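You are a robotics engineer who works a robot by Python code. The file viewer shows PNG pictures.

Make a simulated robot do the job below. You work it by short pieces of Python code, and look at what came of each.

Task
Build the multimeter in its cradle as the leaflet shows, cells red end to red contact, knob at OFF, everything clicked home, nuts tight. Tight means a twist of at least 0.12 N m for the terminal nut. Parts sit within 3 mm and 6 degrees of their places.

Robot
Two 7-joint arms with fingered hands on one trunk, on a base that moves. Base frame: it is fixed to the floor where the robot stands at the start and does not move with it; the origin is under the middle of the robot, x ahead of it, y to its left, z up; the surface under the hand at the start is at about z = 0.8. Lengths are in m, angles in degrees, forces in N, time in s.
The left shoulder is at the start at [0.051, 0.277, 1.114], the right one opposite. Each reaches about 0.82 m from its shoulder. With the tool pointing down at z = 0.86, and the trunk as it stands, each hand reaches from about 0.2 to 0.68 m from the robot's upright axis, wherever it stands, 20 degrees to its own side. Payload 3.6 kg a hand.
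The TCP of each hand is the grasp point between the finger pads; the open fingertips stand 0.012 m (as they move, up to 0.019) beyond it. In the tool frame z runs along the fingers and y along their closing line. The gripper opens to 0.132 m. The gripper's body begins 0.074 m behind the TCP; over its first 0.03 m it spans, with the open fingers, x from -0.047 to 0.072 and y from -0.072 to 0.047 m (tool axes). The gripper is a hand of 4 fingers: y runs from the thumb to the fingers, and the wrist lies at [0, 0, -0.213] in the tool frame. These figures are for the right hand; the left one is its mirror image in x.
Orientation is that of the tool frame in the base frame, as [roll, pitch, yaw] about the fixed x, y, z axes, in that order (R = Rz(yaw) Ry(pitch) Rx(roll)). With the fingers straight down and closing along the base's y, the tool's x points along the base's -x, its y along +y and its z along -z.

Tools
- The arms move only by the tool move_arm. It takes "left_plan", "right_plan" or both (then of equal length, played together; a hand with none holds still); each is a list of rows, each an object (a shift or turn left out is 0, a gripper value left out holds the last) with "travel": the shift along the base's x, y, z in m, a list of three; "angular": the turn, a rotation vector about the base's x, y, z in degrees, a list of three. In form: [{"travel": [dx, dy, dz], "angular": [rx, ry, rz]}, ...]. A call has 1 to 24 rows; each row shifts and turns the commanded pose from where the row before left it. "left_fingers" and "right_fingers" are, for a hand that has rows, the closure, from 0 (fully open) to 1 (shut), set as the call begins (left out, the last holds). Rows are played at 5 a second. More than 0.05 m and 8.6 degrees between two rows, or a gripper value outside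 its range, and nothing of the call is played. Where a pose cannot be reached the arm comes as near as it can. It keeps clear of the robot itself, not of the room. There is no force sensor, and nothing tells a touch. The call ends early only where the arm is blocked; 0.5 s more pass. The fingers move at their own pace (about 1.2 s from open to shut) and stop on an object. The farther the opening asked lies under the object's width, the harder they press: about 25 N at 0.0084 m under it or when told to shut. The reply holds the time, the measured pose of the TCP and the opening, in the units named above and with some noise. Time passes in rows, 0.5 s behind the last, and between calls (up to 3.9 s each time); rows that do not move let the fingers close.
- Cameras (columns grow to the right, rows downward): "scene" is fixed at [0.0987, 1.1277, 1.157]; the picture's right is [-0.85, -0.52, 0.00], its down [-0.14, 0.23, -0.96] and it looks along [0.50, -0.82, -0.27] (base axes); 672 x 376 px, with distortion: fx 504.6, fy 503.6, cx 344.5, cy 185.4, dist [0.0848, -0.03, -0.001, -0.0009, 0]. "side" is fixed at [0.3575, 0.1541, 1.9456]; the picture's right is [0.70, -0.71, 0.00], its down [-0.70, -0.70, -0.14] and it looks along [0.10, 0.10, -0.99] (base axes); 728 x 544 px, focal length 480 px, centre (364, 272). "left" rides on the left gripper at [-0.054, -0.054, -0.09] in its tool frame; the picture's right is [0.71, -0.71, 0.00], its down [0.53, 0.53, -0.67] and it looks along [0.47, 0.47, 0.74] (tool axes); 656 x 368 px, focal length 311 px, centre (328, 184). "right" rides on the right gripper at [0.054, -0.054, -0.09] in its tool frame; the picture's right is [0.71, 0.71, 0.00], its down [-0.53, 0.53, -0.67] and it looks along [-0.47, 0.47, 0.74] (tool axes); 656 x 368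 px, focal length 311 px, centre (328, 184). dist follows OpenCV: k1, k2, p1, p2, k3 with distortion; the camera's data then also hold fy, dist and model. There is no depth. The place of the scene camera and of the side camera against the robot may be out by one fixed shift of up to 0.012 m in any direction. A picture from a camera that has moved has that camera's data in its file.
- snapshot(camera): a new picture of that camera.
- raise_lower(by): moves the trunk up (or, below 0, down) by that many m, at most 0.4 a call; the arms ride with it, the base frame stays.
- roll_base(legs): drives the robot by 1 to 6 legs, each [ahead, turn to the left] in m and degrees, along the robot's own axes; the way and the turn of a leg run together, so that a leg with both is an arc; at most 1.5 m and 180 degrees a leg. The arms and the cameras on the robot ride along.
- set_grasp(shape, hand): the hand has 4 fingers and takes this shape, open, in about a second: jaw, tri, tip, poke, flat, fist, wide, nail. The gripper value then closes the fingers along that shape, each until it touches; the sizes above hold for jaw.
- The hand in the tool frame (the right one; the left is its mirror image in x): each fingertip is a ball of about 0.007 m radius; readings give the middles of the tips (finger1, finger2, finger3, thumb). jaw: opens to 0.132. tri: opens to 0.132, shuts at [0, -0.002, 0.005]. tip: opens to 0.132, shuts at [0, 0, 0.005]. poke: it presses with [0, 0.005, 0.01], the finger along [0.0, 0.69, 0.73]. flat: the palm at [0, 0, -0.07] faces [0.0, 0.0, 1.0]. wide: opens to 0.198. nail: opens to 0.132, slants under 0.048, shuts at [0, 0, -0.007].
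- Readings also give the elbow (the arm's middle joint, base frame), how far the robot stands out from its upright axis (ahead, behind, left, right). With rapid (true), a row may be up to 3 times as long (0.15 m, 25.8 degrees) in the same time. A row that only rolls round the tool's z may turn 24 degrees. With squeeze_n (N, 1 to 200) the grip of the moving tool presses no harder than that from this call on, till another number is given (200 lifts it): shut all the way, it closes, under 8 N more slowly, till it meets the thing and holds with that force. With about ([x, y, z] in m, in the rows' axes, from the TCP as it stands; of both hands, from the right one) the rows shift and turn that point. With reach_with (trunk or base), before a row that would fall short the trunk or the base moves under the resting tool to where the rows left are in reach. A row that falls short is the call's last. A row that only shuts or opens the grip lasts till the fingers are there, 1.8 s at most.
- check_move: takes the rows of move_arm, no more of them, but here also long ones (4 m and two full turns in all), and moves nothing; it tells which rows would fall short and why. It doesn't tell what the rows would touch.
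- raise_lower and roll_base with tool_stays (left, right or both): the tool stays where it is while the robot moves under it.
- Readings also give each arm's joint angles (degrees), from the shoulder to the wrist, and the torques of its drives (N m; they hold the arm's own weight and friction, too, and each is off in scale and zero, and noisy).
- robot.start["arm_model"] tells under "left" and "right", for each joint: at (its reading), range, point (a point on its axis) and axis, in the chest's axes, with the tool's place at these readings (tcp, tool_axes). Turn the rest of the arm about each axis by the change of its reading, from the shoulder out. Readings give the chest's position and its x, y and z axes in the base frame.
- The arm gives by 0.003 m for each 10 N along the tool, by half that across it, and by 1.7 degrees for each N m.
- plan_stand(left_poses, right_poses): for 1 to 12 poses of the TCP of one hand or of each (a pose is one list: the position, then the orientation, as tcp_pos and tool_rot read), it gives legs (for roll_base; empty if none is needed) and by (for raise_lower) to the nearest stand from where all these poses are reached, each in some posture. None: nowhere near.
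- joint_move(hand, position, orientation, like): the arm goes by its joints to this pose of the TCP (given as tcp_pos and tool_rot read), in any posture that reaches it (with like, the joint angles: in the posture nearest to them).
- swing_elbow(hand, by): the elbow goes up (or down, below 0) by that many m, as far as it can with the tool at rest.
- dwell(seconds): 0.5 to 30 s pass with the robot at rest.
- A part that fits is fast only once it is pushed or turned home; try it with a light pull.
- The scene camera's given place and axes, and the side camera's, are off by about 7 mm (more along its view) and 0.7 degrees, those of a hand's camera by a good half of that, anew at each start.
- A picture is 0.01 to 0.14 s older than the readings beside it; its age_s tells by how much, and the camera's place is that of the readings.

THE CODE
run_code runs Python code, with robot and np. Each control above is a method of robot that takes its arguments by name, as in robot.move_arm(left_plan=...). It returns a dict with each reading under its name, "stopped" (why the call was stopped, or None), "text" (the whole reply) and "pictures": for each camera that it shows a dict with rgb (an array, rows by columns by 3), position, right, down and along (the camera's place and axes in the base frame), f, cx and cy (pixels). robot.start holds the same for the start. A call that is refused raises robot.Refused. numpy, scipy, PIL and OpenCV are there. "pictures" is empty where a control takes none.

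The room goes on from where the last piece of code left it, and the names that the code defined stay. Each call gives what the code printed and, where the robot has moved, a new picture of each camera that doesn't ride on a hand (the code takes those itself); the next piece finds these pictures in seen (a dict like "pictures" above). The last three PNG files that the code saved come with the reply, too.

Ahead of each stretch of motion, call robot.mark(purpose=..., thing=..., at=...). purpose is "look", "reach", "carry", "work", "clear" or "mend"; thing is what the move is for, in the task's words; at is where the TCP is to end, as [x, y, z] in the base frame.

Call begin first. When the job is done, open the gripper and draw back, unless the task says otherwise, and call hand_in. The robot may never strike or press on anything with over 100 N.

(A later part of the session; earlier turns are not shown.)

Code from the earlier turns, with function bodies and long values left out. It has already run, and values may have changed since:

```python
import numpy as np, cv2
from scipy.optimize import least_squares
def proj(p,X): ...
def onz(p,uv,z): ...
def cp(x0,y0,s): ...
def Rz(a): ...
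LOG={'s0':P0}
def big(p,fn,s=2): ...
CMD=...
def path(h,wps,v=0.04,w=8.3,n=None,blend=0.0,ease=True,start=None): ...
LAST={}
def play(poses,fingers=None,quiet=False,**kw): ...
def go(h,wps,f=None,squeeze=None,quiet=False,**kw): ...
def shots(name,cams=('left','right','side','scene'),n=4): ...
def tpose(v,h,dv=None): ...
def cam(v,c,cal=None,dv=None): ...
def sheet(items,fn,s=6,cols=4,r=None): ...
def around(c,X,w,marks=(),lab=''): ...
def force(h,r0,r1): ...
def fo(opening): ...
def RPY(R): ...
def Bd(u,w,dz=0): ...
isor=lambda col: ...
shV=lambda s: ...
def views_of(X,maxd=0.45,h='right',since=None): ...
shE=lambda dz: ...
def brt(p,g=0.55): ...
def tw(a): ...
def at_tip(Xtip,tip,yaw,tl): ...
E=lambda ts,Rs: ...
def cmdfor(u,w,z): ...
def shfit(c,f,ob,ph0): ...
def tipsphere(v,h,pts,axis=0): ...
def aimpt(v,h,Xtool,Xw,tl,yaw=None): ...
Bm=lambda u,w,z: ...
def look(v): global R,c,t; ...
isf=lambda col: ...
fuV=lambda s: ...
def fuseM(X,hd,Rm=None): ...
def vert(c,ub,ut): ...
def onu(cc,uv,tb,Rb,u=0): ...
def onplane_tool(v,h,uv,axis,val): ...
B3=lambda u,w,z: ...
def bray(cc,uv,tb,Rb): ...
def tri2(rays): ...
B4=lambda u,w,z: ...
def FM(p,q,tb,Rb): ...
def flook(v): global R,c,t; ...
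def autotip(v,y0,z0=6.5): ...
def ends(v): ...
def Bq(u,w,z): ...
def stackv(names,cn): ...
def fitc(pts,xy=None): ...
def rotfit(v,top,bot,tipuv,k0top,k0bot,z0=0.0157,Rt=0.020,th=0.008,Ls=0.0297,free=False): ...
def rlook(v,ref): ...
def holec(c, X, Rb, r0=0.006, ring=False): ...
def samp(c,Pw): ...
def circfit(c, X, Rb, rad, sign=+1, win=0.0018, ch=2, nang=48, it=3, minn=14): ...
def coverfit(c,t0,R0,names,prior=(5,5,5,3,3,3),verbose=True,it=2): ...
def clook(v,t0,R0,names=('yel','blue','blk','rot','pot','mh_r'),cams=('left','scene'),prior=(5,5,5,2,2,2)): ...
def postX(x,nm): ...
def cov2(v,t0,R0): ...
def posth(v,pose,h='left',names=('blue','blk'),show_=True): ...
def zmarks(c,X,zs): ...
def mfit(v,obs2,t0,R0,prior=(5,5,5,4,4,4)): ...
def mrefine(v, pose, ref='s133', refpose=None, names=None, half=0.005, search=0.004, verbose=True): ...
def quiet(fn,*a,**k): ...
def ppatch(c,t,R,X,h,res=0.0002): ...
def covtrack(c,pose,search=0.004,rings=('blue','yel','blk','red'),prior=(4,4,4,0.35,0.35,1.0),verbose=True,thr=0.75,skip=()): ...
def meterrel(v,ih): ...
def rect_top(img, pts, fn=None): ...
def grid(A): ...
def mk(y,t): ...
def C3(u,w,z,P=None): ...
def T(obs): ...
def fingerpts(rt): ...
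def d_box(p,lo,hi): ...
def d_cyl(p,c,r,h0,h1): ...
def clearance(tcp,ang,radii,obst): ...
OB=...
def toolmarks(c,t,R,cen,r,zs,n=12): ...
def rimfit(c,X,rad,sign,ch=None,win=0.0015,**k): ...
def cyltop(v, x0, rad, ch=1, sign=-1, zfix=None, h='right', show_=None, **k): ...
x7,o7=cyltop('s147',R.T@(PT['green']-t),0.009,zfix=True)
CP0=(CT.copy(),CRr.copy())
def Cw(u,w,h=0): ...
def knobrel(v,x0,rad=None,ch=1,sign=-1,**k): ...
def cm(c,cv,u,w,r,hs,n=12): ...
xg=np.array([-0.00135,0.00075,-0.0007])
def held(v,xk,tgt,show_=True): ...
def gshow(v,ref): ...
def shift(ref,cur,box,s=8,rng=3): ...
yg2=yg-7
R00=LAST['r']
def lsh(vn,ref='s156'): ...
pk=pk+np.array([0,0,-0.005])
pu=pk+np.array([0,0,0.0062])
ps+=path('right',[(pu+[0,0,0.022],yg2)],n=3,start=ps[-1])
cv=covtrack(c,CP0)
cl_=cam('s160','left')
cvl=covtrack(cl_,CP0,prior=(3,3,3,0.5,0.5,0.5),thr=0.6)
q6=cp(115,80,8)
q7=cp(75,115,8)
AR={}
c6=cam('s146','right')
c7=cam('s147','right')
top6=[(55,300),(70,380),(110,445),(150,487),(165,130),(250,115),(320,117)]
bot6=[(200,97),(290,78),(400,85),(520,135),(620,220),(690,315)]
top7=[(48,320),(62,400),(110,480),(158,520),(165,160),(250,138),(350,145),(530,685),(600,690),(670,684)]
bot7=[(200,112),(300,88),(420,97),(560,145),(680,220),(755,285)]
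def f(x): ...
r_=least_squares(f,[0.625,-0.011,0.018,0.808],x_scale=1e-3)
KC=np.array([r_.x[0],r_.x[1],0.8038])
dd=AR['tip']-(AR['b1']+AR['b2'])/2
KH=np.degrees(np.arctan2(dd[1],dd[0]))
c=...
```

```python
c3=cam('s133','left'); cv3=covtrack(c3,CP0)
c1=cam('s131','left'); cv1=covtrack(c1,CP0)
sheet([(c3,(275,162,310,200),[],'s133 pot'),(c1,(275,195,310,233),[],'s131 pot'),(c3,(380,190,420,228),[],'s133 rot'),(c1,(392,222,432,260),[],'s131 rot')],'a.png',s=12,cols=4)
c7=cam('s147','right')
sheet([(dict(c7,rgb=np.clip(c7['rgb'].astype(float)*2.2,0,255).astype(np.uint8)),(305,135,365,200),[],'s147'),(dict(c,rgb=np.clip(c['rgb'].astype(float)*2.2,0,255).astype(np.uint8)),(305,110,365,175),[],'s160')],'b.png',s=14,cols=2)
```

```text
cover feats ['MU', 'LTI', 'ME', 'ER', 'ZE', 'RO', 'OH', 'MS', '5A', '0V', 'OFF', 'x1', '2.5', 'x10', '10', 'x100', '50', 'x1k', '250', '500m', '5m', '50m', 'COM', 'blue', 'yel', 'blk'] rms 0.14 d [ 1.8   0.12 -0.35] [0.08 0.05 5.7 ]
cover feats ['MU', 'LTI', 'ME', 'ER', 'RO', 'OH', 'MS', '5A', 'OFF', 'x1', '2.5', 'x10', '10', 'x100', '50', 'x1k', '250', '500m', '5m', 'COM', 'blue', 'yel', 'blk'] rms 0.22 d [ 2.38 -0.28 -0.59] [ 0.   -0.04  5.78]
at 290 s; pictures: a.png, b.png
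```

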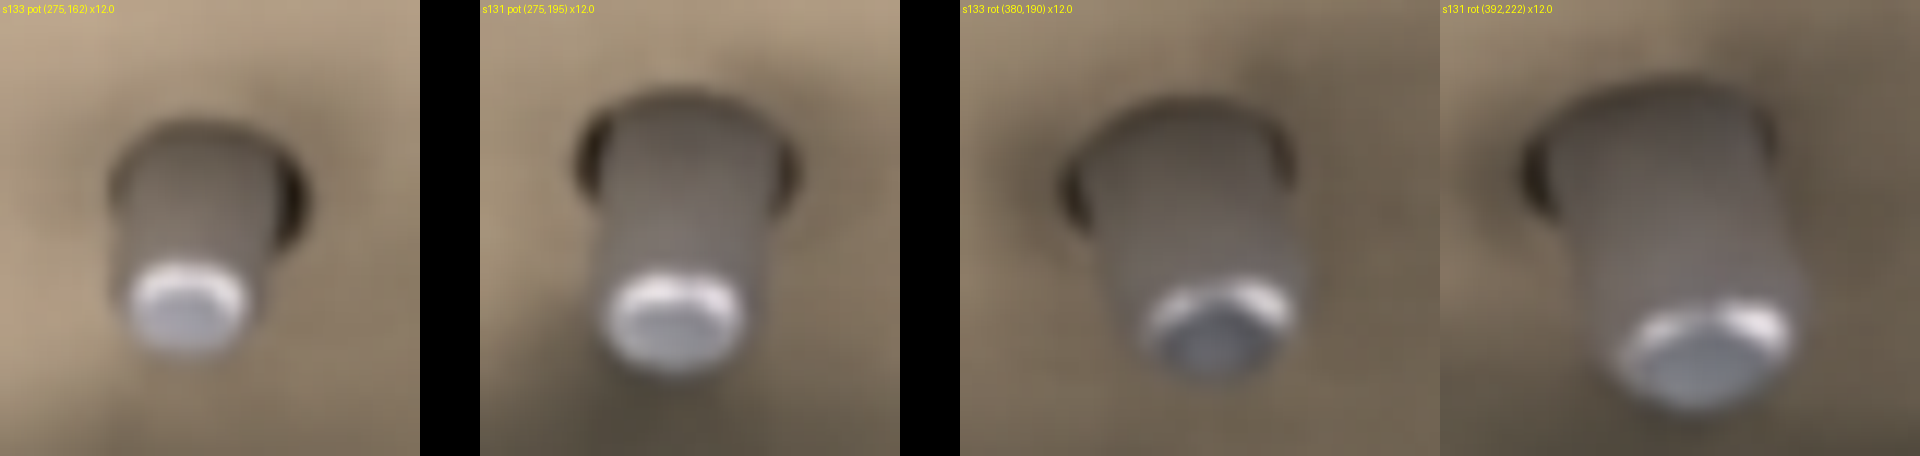

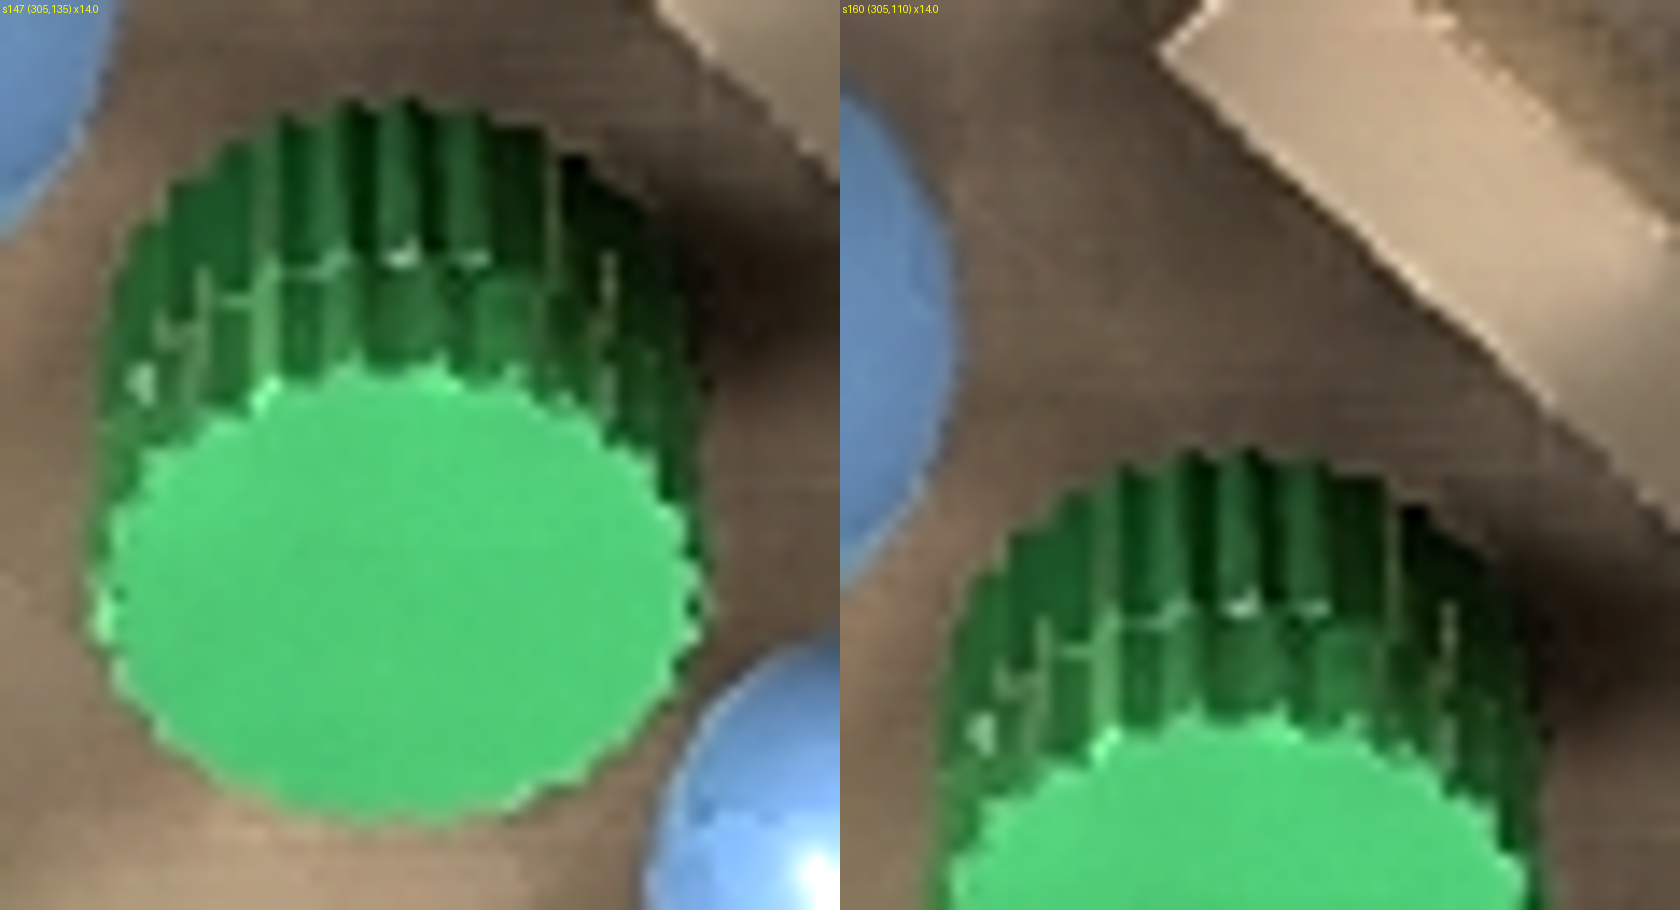

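```python
def hon(c,uv,base,up=np.array([0,0,1.])):
    f=lambda h:(proj(c,base+up*h[0])-uv)
    r_=least_squares(f,[0.005],x_scale=1e-3); return round(r_.x[0]*1000,2),np.round(r_.fun,1)
def Cv(cv,u,w,h=0): return cv[0]+cv[1]@np.array([u,w,h])/1000
print('pot',hon(c3,cp(275,162,12)(188,325),Cv(cv3,1,24)),hon(c1,cp(275,195,12)(195,340),Cv(cv1,1,24)))
print('rot',hon(c3,cp(380,190,12)(258,345),Cv(cv3,-48,0)),hon(c1,cp(392,222,12)(263,373),Cv(cv1,-48,0)))
c7=cam('s147','right'); t,R=tpose('s147','right'); ax=t+R@x7; d=c7['position']-ax; d[2]=0; d/=np.linalg.norm(d)
q=cp(305,135,14)
print('knob on tray',[hon(c7,q(402,y),ax+0.009*d)[0] for y in (99,253,360)])
c=cam('s160','right'); cv=covtrack(c,CP0,verbose=False)
sheet([(dict(c,rgb=np.clip(c['rgb'].astype(float)*2.2,0,255).astype(np.uint8)),(305,110,365,175),[],'s160')],'b.png',s=14,cols=1)
# joint fit of the seated knob from right and left cameras
q=cp(305,110,12); ql=cp(295,305,12)
def f(x):
    out=[]
    for cc_,cv_,pts in ((c,cv,[(q(330,123),-12.5,1),(q(330,305),0,1),(q(325,692),0,-1)]),(cl_,cvl,[(ql(955-720,113),-12.5,1),(ql(955-720,263),0,1),(ql(955-720,357),0,-1)])):
        ax=Cv(cv_,x[0],x[1],x[2]); d=cc_['position']-ax; d[2]=0; d/=np.linalg.norm(d)
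        for uv,dh,sg in pts: out+=list(proj(cc_,ax+sg*0.009*d+[0,0,dh/1000])-uv)
    return out
r_=least_squares(f,[0.5,24,14]); print(r_.x,np.round(r_.fun,1))
```

```text
pot (np.float64(7.28), array([0.7, 0.1])) (np.float64(7.71), array([-0.8, -0.1]))
rot (np.float64(9.22), array([-0.1,  0. ])) (np.float64(9.59), array([-0.1,  0. ]))
knob on tray [np.float64(-12.67), np.float64(-4.96), np.float64(0.0)]
[ 0.7738 24.6271 14.4958] [-0.7 -0.2 -0.4 -0.2  0.6  0.6  0.6 -0.4  0.2  0.  -0.1  0.2]
at 290 s; pictures: b.png
```

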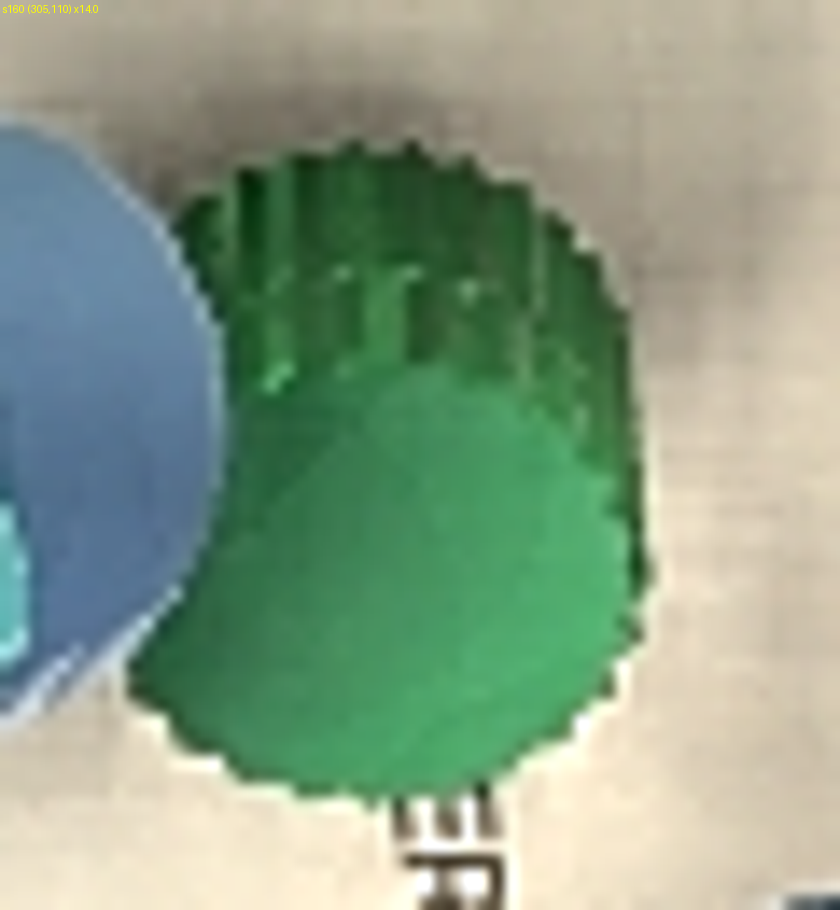

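```python
c=cam('s160','right'); cv=covtrack(c,CP0,verbose=False)
cb=dict(c,rgb=np.clip(255*(c['rgb']/255.)**0.6*1.2,0,255).astype(np.uint8))
mk_=[proj(c,Cv(cv,u_,59,h)) for u_ in (34,45,60,75) for h in (0,14.0)]+[proj(c,Cv(cv,30,w_,h)) for w_ in (55,40,25,10) for h in (0,14)]+[proj(c,Cv(cv,32.7,56,14.35)),proj(c,Cv(cv,83.3,56,14.35))]+[proj(c,Cv(cv,u_,65,0)) for u_ in (20,40,60,80)]
sheet([(cb,(380,15,570,135),mk_,'s160')],'a.png',s=8,cols=1)
# left camera: register on ring, corner and meter face, then draw the knob
cl_=cam('s160','left'); ql=cp(240,260,7)
obs={'blue':ql(315,315),'mnl':ql(748,379),'yelhole':None,'red':ql(104,620)}
sheet([(cl_,(240,225,440,368),[],'left')],'b.png',s=7,cols=1)
```

```text
at 290 s; pictures: a.png, b.png
```

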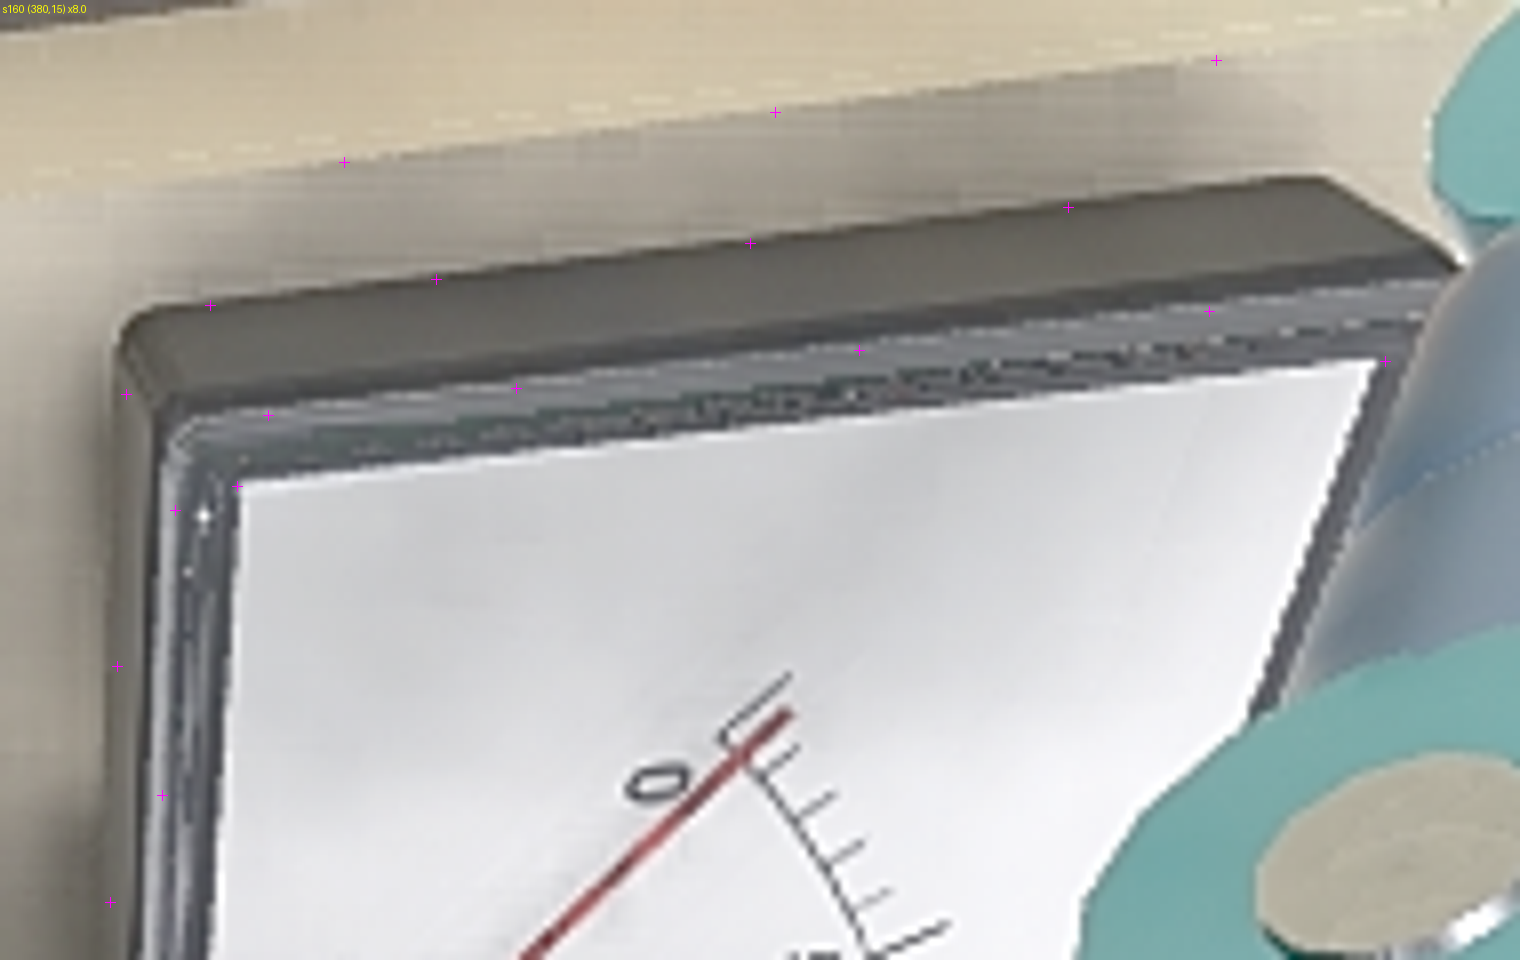

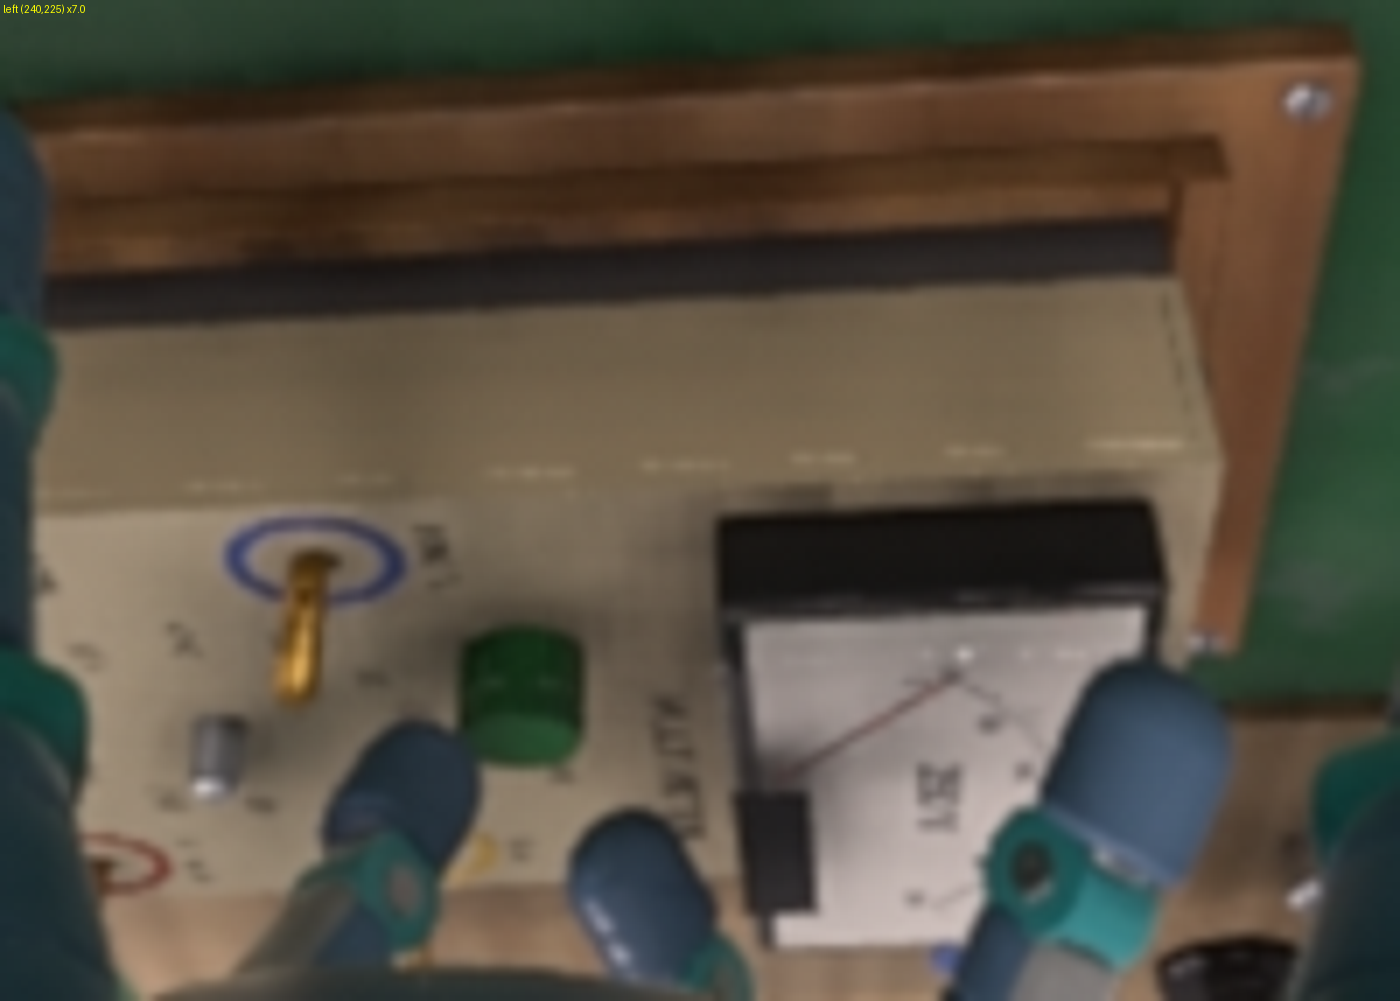

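```python
import inspect
v=shots('s161',['scene','side','left','right'])
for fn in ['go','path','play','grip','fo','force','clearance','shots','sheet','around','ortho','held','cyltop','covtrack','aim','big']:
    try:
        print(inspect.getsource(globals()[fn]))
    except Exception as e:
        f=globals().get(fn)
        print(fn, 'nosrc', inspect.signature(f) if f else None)
print(CMD)
import os
print(os.getcwd(), [f for f in sorted(os.listdir('.'))][:300])
```

```text
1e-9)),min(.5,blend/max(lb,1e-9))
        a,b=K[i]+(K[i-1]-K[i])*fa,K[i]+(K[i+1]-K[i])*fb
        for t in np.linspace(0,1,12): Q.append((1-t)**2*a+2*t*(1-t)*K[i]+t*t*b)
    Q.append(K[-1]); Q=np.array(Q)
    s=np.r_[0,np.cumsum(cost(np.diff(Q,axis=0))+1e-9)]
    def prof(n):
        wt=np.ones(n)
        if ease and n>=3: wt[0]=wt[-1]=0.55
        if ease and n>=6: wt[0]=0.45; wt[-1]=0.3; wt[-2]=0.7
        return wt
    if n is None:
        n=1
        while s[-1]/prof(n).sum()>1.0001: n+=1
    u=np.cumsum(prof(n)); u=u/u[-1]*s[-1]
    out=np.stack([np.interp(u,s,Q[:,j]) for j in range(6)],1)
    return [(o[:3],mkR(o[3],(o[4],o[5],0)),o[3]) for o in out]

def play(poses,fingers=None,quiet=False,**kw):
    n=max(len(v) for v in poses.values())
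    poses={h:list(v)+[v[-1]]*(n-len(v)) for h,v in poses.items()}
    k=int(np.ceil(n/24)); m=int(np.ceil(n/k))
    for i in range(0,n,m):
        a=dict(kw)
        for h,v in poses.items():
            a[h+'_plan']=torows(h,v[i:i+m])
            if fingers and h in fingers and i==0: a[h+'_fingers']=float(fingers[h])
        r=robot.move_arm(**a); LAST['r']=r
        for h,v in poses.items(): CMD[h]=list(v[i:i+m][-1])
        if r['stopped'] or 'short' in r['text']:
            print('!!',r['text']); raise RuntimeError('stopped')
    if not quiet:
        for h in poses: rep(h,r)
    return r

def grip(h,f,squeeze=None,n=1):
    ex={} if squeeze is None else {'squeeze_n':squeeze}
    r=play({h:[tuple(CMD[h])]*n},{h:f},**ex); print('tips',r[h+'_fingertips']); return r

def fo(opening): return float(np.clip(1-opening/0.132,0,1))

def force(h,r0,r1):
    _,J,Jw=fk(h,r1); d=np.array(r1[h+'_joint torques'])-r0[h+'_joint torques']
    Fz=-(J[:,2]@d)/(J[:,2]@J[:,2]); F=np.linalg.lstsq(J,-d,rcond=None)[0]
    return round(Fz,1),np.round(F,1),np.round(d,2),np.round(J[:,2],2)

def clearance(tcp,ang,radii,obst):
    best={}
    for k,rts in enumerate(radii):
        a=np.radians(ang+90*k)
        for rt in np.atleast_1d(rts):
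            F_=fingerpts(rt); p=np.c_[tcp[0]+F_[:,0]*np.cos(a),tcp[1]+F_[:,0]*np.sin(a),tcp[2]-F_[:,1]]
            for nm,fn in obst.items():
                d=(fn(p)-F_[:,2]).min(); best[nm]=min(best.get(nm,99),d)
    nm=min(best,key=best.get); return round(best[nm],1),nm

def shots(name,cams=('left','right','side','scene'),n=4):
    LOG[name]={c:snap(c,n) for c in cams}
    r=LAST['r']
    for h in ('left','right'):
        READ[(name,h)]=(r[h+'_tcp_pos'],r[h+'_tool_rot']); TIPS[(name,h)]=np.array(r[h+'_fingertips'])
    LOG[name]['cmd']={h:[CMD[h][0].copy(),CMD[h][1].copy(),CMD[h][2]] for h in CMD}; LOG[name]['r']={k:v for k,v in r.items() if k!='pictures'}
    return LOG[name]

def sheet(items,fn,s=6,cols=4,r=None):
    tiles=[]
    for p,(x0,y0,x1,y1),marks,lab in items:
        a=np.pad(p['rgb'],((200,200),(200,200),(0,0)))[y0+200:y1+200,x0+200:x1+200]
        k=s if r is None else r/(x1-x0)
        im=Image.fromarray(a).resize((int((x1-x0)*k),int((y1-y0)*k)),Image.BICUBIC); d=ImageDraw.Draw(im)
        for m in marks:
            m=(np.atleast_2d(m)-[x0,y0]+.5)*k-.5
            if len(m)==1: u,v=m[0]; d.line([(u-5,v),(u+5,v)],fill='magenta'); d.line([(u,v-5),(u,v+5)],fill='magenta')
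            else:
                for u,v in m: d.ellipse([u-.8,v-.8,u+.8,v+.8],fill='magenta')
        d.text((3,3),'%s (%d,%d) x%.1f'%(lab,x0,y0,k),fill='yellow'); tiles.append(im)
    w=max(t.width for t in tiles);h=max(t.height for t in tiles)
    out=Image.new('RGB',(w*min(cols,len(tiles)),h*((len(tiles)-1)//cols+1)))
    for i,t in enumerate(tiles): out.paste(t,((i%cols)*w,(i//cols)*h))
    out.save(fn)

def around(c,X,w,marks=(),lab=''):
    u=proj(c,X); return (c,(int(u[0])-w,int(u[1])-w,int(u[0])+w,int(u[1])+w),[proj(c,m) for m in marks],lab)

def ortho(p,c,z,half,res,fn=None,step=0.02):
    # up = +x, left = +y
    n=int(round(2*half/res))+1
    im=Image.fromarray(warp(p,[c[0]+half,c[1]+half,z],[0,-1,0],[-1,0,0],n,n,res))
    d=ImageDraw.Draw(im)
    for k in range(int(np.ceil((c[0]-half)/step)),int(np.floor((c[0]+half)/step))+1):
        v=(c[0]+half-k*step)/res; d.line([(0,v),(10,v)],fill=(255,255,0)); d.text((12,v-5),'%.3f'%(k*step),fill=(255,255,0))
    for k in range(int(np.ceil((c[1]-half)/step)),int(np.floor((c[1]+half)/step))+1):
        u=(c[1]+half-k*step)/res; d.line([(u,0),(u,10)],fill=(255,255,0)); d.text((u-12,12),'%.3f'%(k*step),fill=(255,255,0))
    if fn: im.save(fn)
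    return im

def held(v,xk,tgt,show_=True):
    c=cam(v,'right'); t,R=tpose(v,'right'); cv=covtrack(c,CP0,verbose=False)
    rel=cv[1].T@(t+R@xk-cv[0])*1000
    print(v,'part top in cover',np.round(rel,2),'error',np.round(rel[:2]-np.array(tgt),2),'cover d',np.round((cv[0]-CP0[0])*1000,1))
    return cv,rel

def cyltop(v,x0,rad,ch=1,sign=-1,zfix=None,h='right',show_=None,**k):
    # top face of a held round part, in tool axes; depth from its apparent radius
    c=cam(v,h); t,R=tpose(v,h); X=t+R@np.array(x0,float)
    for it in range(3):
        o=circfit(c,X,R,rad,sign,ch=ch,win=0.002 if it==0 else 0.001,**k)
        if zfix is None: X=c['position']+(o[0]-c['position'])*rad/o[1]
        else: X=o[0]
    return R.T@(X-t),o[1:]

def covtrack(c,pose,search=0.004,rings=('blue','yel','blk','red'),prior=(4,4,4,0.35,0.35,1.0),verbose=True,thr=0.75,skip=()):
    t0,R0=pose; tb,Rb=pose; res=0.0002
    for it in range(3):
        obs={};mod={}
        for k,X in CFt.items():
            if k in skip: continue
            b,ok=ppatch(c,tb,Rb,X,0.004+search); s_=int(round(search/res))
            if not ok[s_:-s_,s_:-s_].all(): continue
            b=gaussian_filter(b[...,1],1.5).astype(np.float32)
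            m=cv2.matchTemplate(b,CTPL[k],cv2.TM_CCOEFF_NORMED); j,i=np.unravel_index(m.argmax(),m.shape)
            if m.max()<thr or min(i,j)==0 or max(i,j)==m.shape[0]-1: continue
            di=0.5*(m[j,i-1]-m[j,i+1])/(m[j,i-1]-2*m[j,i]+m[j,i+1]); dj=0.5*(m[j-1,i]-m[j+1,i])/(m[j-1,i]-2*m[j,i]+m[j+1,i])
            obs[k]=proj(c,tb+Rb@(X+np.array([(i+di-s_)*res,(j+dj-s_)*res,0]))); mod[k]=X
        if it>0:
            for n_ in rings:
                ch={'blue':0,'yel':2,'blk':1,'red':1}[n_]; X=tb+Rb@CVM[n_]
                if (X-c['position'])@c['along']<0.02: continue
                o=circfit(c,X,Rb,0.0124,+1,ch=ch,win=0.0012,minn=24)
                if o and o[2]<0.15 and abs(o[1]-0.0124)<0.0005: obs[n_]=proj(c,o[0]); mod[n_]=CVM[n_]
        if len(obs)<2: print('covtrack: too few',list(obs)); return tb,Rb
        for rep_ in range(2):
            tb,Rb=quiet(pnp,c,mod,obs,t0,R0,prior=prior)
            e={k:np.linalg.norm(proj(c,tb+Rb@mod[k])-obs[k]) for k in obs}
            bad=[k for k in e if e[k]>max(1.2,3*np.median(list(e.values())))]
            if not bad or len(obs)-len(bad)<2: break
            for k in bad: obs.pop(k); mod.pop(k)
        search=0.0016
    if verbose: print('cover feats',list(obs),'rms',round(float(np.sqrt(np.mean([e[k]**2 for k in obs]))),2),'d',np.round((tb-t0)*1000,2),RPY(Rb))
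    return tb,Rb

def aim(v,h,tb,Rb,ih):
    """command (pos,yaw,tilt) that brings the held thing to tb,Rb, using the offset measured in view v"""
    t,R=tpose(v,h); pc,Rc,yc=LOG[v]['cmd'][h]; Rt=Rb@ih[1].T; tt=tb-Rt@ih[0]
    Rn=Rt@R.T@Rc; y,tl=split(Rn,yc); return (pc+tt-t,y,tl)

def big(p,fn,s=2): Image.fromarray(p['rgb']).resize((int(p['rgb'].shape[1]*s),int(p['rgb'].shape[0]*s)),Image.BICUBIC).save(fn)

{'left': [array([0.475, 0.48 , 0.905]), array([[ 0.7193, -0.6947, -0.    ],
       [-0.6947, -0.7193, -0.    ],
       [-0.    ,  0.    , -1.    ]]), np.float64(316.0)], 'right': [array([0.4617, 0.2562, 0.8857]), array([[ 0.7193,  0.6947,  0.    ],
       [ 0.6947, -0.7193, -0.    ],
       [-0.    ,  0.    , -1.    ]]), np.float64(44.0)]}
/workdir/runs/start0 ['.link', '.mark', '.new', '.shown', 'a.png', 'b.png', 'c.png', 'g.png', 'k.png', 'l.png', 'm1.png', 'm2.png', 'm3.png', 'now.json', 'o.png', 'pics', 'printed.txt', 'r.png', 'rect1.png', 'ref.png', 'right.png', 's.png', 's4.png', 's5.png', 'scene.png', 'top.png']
at 290 s; pictures: none, as the robot has not moved
```

```python
big(cam('s161','right'),'a161.png',2); big(cam('s161','left'),'b161.png',2); big(cam('s161','side'),'c161.png',2)
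print(os.listdir('pics')[:20], len(os.listdir('pics')))
print(list(LOG.keys()))
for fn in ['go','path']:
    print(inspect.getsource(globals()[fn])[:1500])
```

```text
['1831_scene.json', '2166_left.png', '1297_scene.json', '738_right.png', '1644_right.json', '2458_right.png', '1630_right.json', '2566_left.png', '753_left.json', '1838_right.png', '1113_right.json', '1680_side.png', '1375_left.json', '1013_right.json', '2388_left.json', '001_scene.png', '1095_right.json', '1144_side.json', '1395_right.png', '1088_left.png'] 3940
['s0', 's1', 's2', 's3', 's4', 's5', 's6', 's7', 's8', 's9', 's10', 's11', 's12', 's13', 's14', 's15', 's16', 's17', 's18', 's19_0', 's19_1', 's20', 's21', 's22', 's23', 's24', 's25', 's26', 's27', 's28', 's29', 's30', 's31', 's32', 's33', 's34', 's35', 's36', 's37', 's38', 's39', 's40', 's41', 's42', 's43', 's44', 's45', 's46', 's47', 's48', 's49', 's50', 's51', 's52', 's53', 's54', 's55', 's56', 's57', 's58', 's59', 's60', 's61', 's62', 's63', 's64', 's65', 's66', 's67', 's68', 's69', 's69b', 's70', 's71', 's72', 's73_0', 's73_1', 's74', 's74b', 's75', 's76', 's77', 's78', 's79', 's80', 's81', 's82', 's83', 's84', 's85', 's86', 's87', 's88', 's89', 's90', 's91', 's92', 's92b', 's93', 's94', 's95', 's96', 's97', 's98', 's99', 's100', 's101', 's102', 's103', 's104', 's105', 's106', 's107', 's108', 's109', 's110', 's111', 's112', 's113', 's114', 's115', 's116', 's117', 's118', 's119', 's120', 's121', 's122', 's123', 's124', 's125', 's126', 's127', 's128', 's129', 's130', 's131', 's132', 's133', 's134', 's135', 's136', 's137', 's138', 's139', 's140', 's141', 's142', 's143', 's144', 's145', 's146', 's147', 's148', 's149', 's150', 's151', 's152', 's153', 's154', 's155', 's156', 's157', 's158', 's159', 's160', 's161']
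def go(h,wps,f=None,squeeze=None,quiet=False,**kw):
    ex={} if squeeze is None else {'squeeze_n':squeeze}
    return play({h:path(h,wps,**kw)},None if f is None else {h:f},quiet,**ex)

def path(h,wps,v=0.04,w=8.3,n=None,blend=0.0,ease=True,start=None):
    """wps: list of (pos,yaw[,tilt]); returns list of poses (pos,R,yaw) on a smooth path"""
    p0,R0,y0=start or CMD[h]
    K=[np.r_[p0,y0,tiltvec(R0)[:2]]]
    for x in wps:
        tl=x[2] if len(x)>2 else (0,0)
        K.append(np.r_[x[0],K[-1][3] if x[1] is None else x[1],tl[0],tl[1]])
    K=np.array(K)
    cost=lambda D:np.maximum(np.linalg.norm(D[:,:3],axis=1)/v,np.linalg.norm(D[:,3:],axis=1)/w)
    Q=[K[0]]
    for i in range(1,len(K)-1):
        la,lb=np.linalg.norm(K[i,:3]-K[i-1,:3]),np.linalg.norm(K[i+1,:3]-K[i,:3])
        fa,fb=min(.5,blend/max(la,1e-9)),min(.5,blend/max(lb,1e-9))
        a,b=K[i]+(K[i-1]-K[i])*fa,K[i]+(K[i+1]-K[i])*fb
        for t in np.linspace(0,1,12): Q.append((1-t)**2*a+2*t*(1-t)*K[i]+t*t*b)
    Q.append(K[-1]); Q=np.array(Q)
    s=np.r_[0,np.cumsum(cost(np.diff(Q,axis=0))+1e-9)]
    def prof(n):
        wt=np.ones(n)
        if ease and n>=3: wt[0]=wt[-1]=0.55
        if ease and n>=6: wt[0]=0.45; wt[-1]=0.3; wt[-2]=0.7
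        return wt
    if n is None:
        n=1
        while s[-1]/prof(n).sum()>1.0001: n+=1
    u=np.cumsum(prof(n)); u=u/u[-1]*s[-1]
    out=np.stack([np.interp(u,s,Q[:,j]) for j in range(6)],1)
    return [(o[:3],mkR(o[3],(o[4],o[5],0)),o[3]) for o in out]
at 290 s; pictures: a161.png, b161.png, c161.png
```

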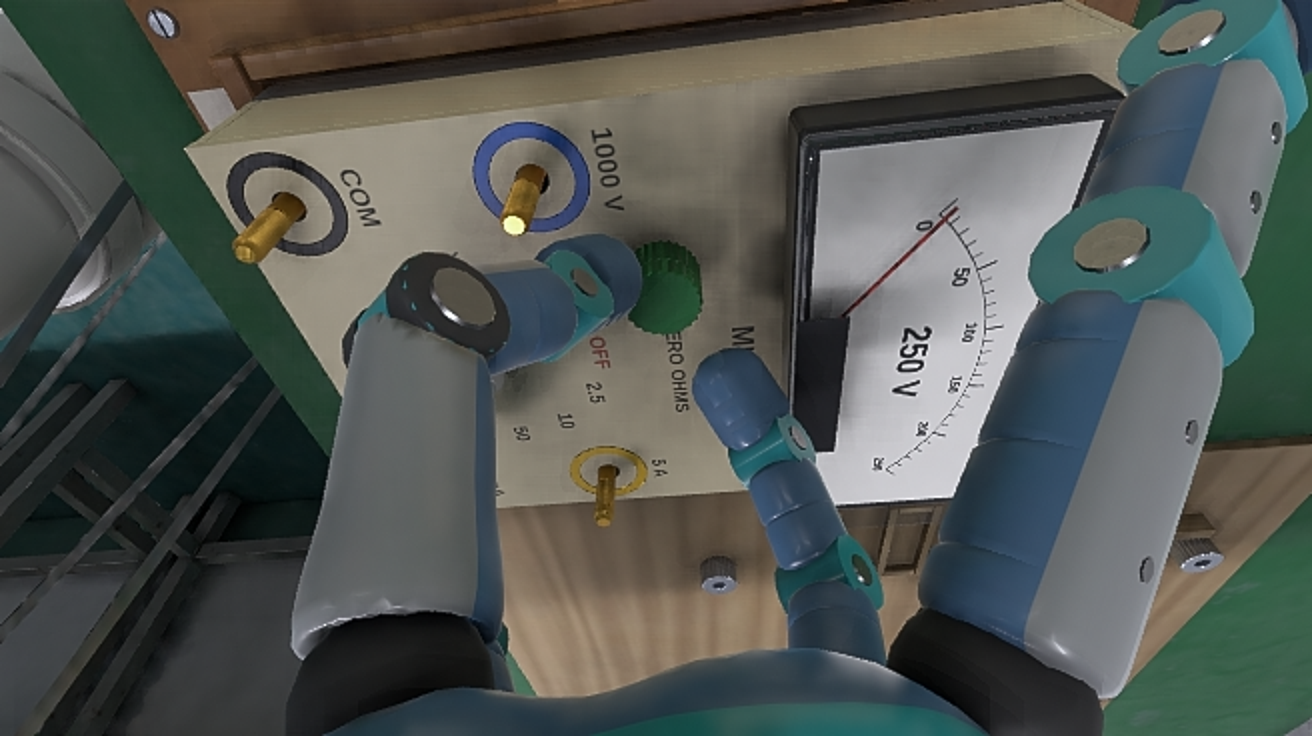

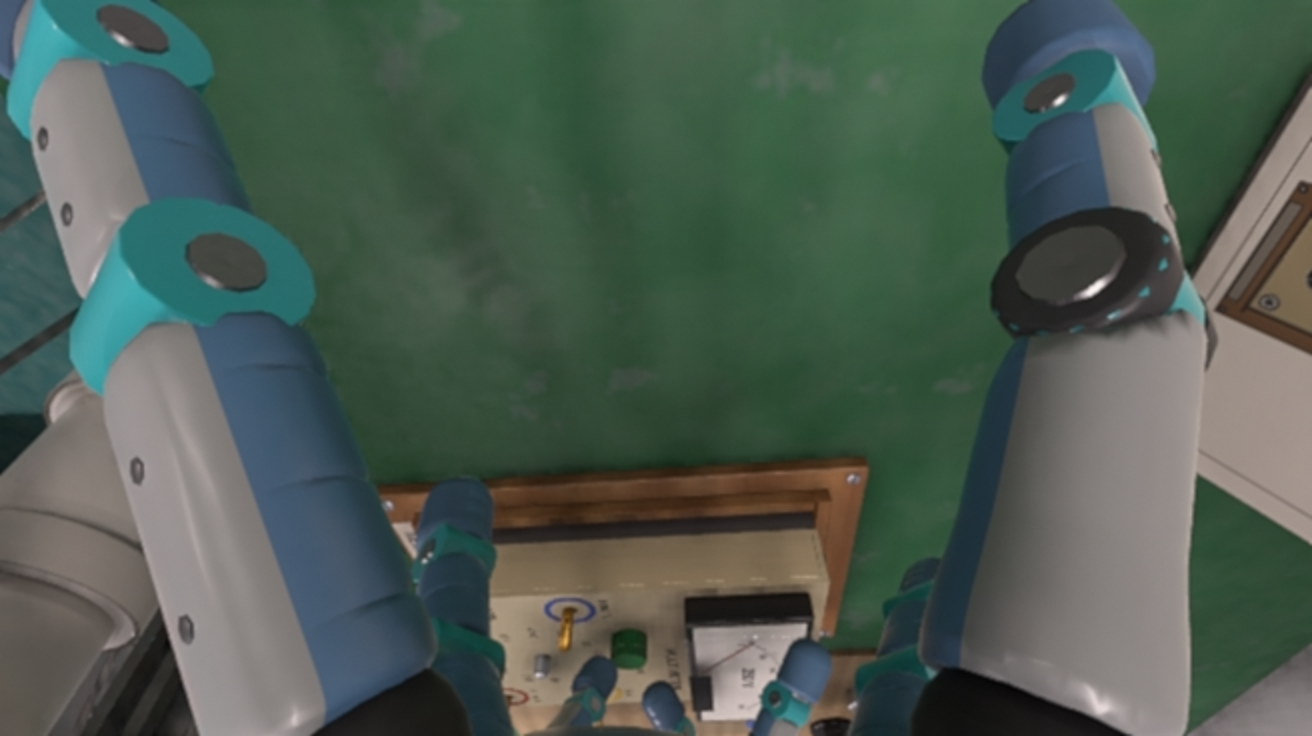

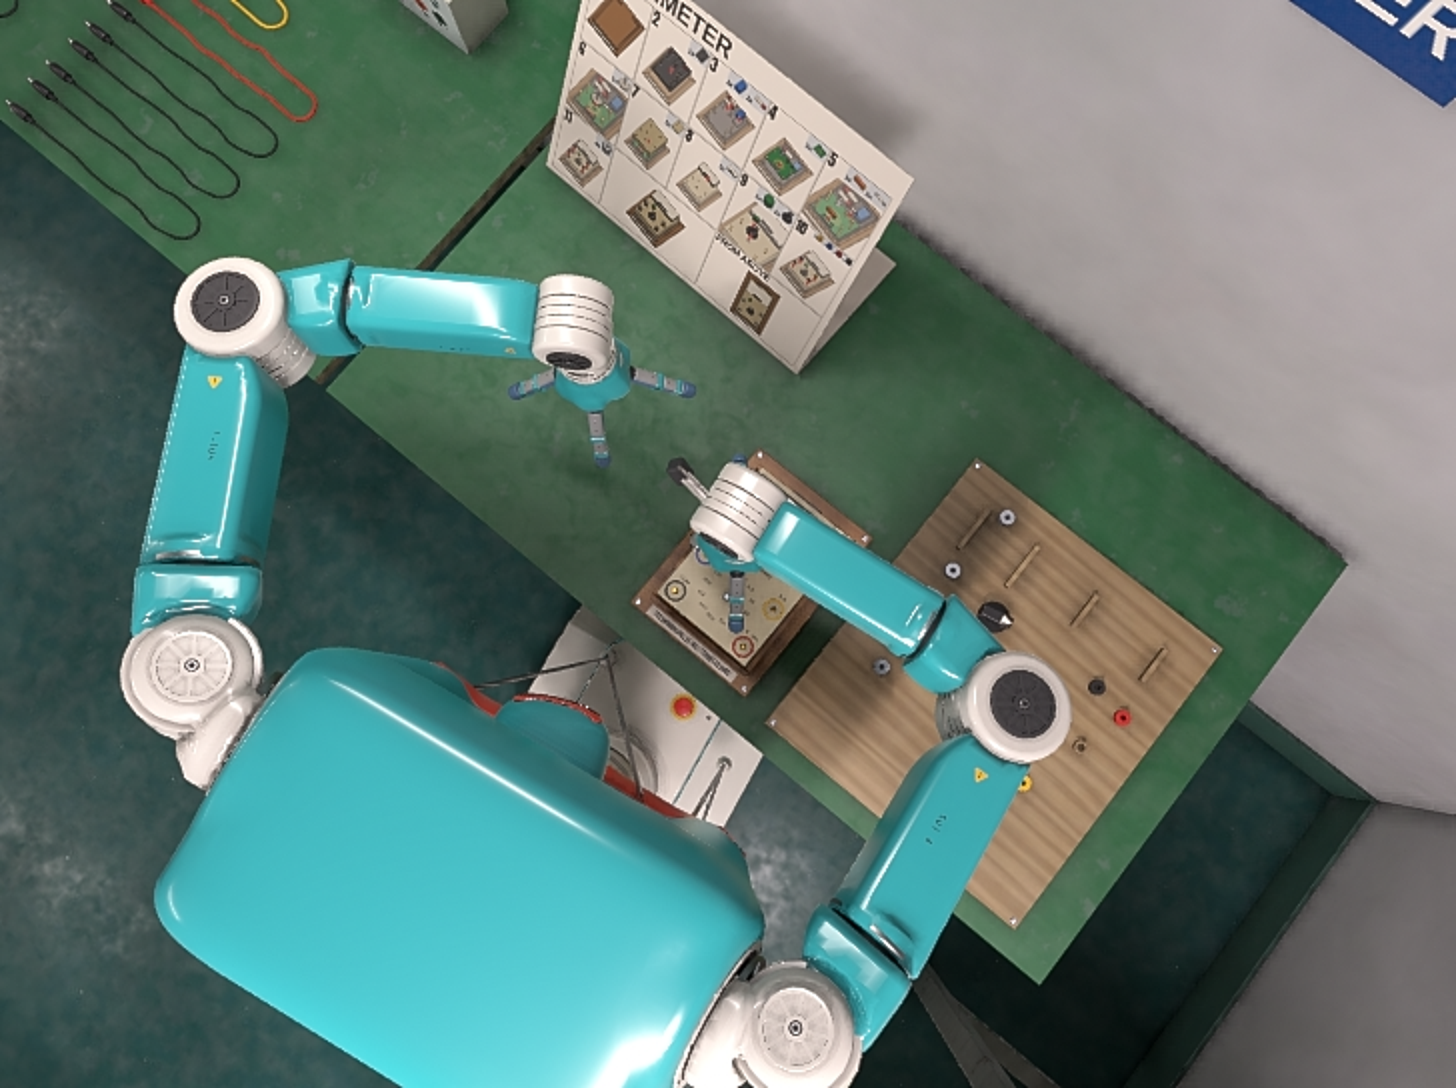

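```python
Xl=np.array([0.70,0.52,0.90])
best=[]
for v in LOG:
    for cn in ('left','right'):
        if cn not in LOG[v]: continue
        try: c=cam(v,cn)
        except Exception as e: continue
        d=(Xl-c['position'])@c['along']
        if d<0.05: continue
        u=proj(c,Xl)
        if 60<u[0]<600 and 30<u[1]<340: best.append((round(np.linalg.norm(Xl-c['position']),3),v,cn,np.round(u)))
best.sort(key=lambda x:x[0]); print(best[:12])
big(cam(best[0][1],best[0][2]),'lf1.png',2)
big(cam('s161','scene'),'lf2.png',2)
```

```text
[(np.float64(0.611), 's2', 'right', array([290., 263.])), (np.float64(0.629), 's3', 'right', array([288., 336.])), (np.float64(0.858), 's1', 'right', array([401., 325.]))]
at 290 s; pictures: lf1.png, lf2.png
```

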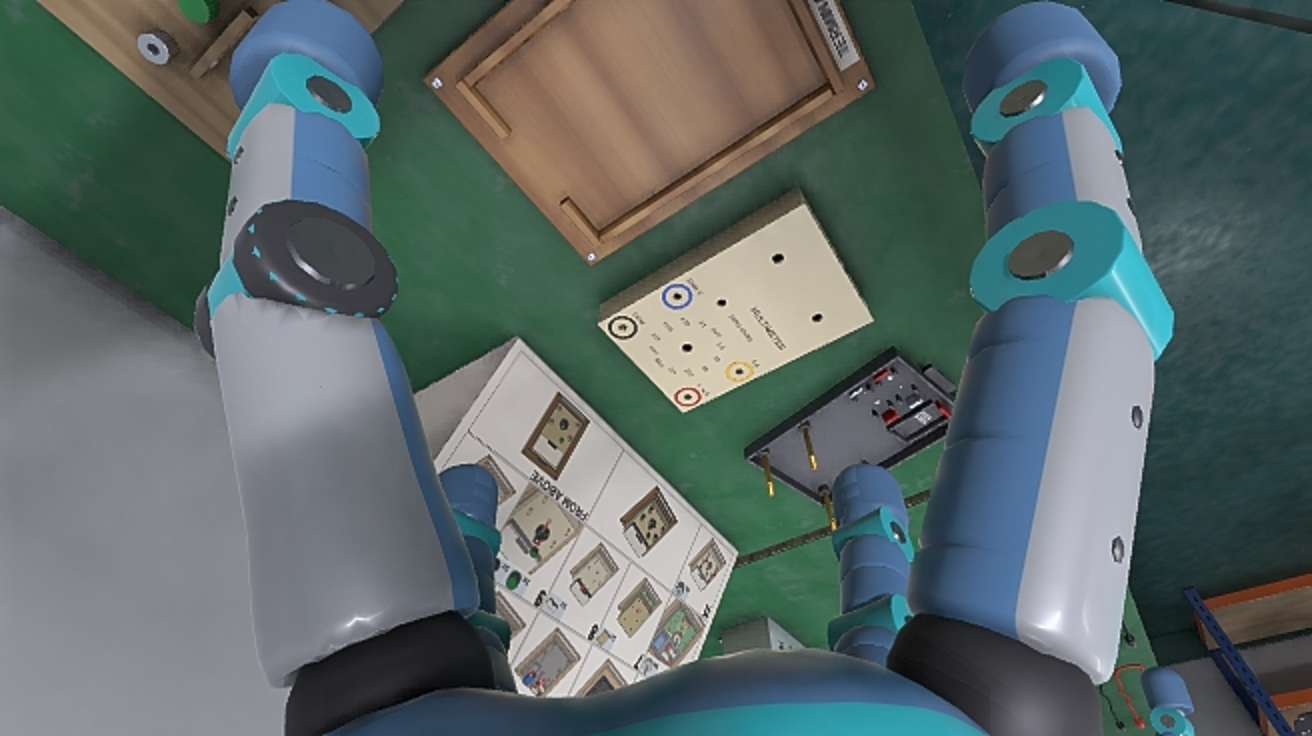

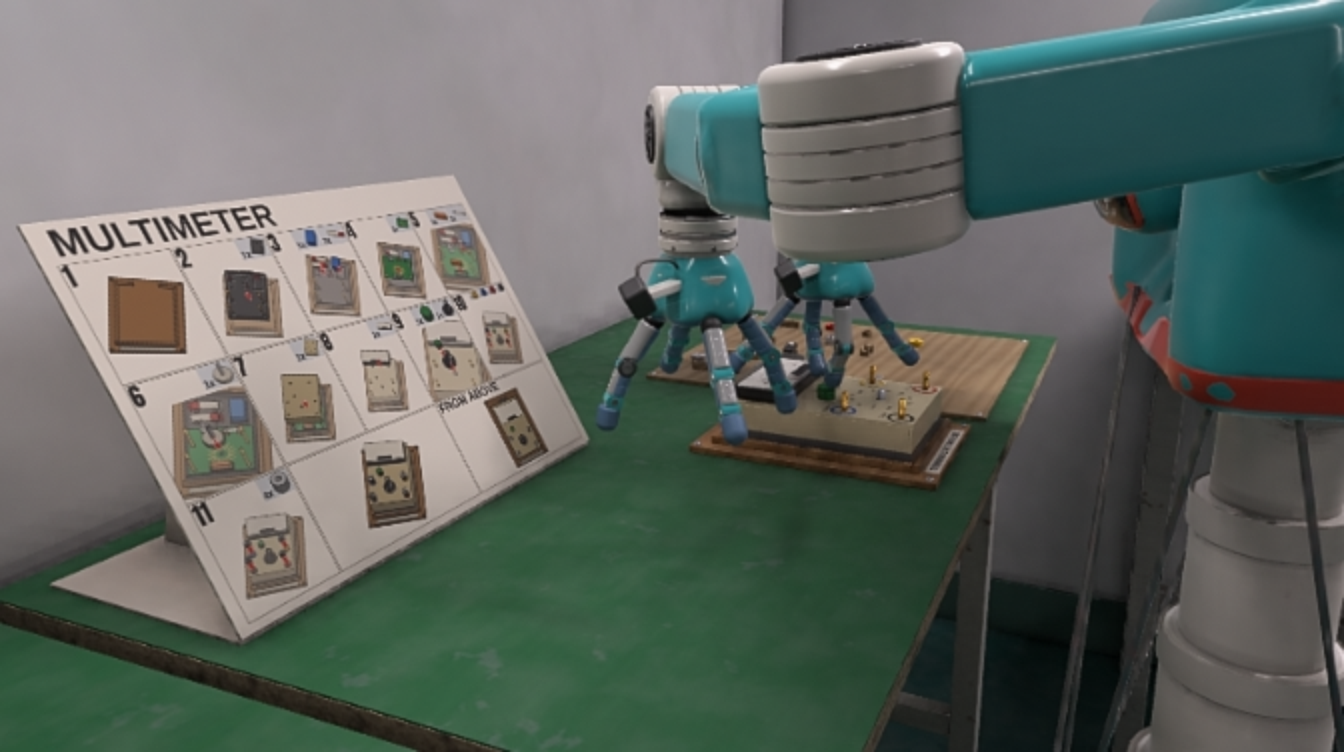

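```python
c=cam('s161','right'); cv=covtrack(c,CP0); t,R=tpose('s161','right')
print('TCP in cover',np.round(cv[1].T@(t-cv[0])*1000,2), 'true-cmd',np.round((t-CMD['right'][0])*1000,2))
print(list(OB.keys()))
print(LAST['r']['right_fingertips'])
for hh in (28,24,20):
    print(hh,clearance((0.7,24.5,hh),44-90-5.7,[5,[76,85,95],5,[76,85,95]],OB))
sheet([around(c,Cv(cv,0.7,24.5,10),35,[np.array([Cv(cv,0.7+7.5*np.cos(a),24.5+7.5*np.sin(a),14.2) for a in np.linspace(0,6.28,24)])],'r'),around(cam('s161','left'),Cv(cv,0.7,24.5,10),25,[],'l')],'k161.png',r=600)
```

```text
cover feats ['MU', 'RO', 'OH', 'MS', '5A', '0V', 'OFF', '2.5', '10', '50', 'COM', 'blue', 'yel', 'blk'] rms 0.19 d [ 1.98  0.4  -0.18] [0.06 0.01 5.69]
TCP in cover [ 1.48 25.12 33.42] true-cmd [ 0.44 -2.28 -1.83]
['meter', 'cover', 'shaft', 'post_fl', 'post_fr', 'post_nl', 'post_nr']
[[0.0945, 0.0, -0.0095], [-0.0001, 0.0178, 0.0049], [-0.0884, 0.0002, -0.0029], [0.0002, -0.0185, 0.0045]]
28 (np.float64(4.7), 'meter')
24 (np.float64(3.7), 'meter')
20 (np.float64(2.7), 'meter')
at 290 s; pictures: k161.png
```

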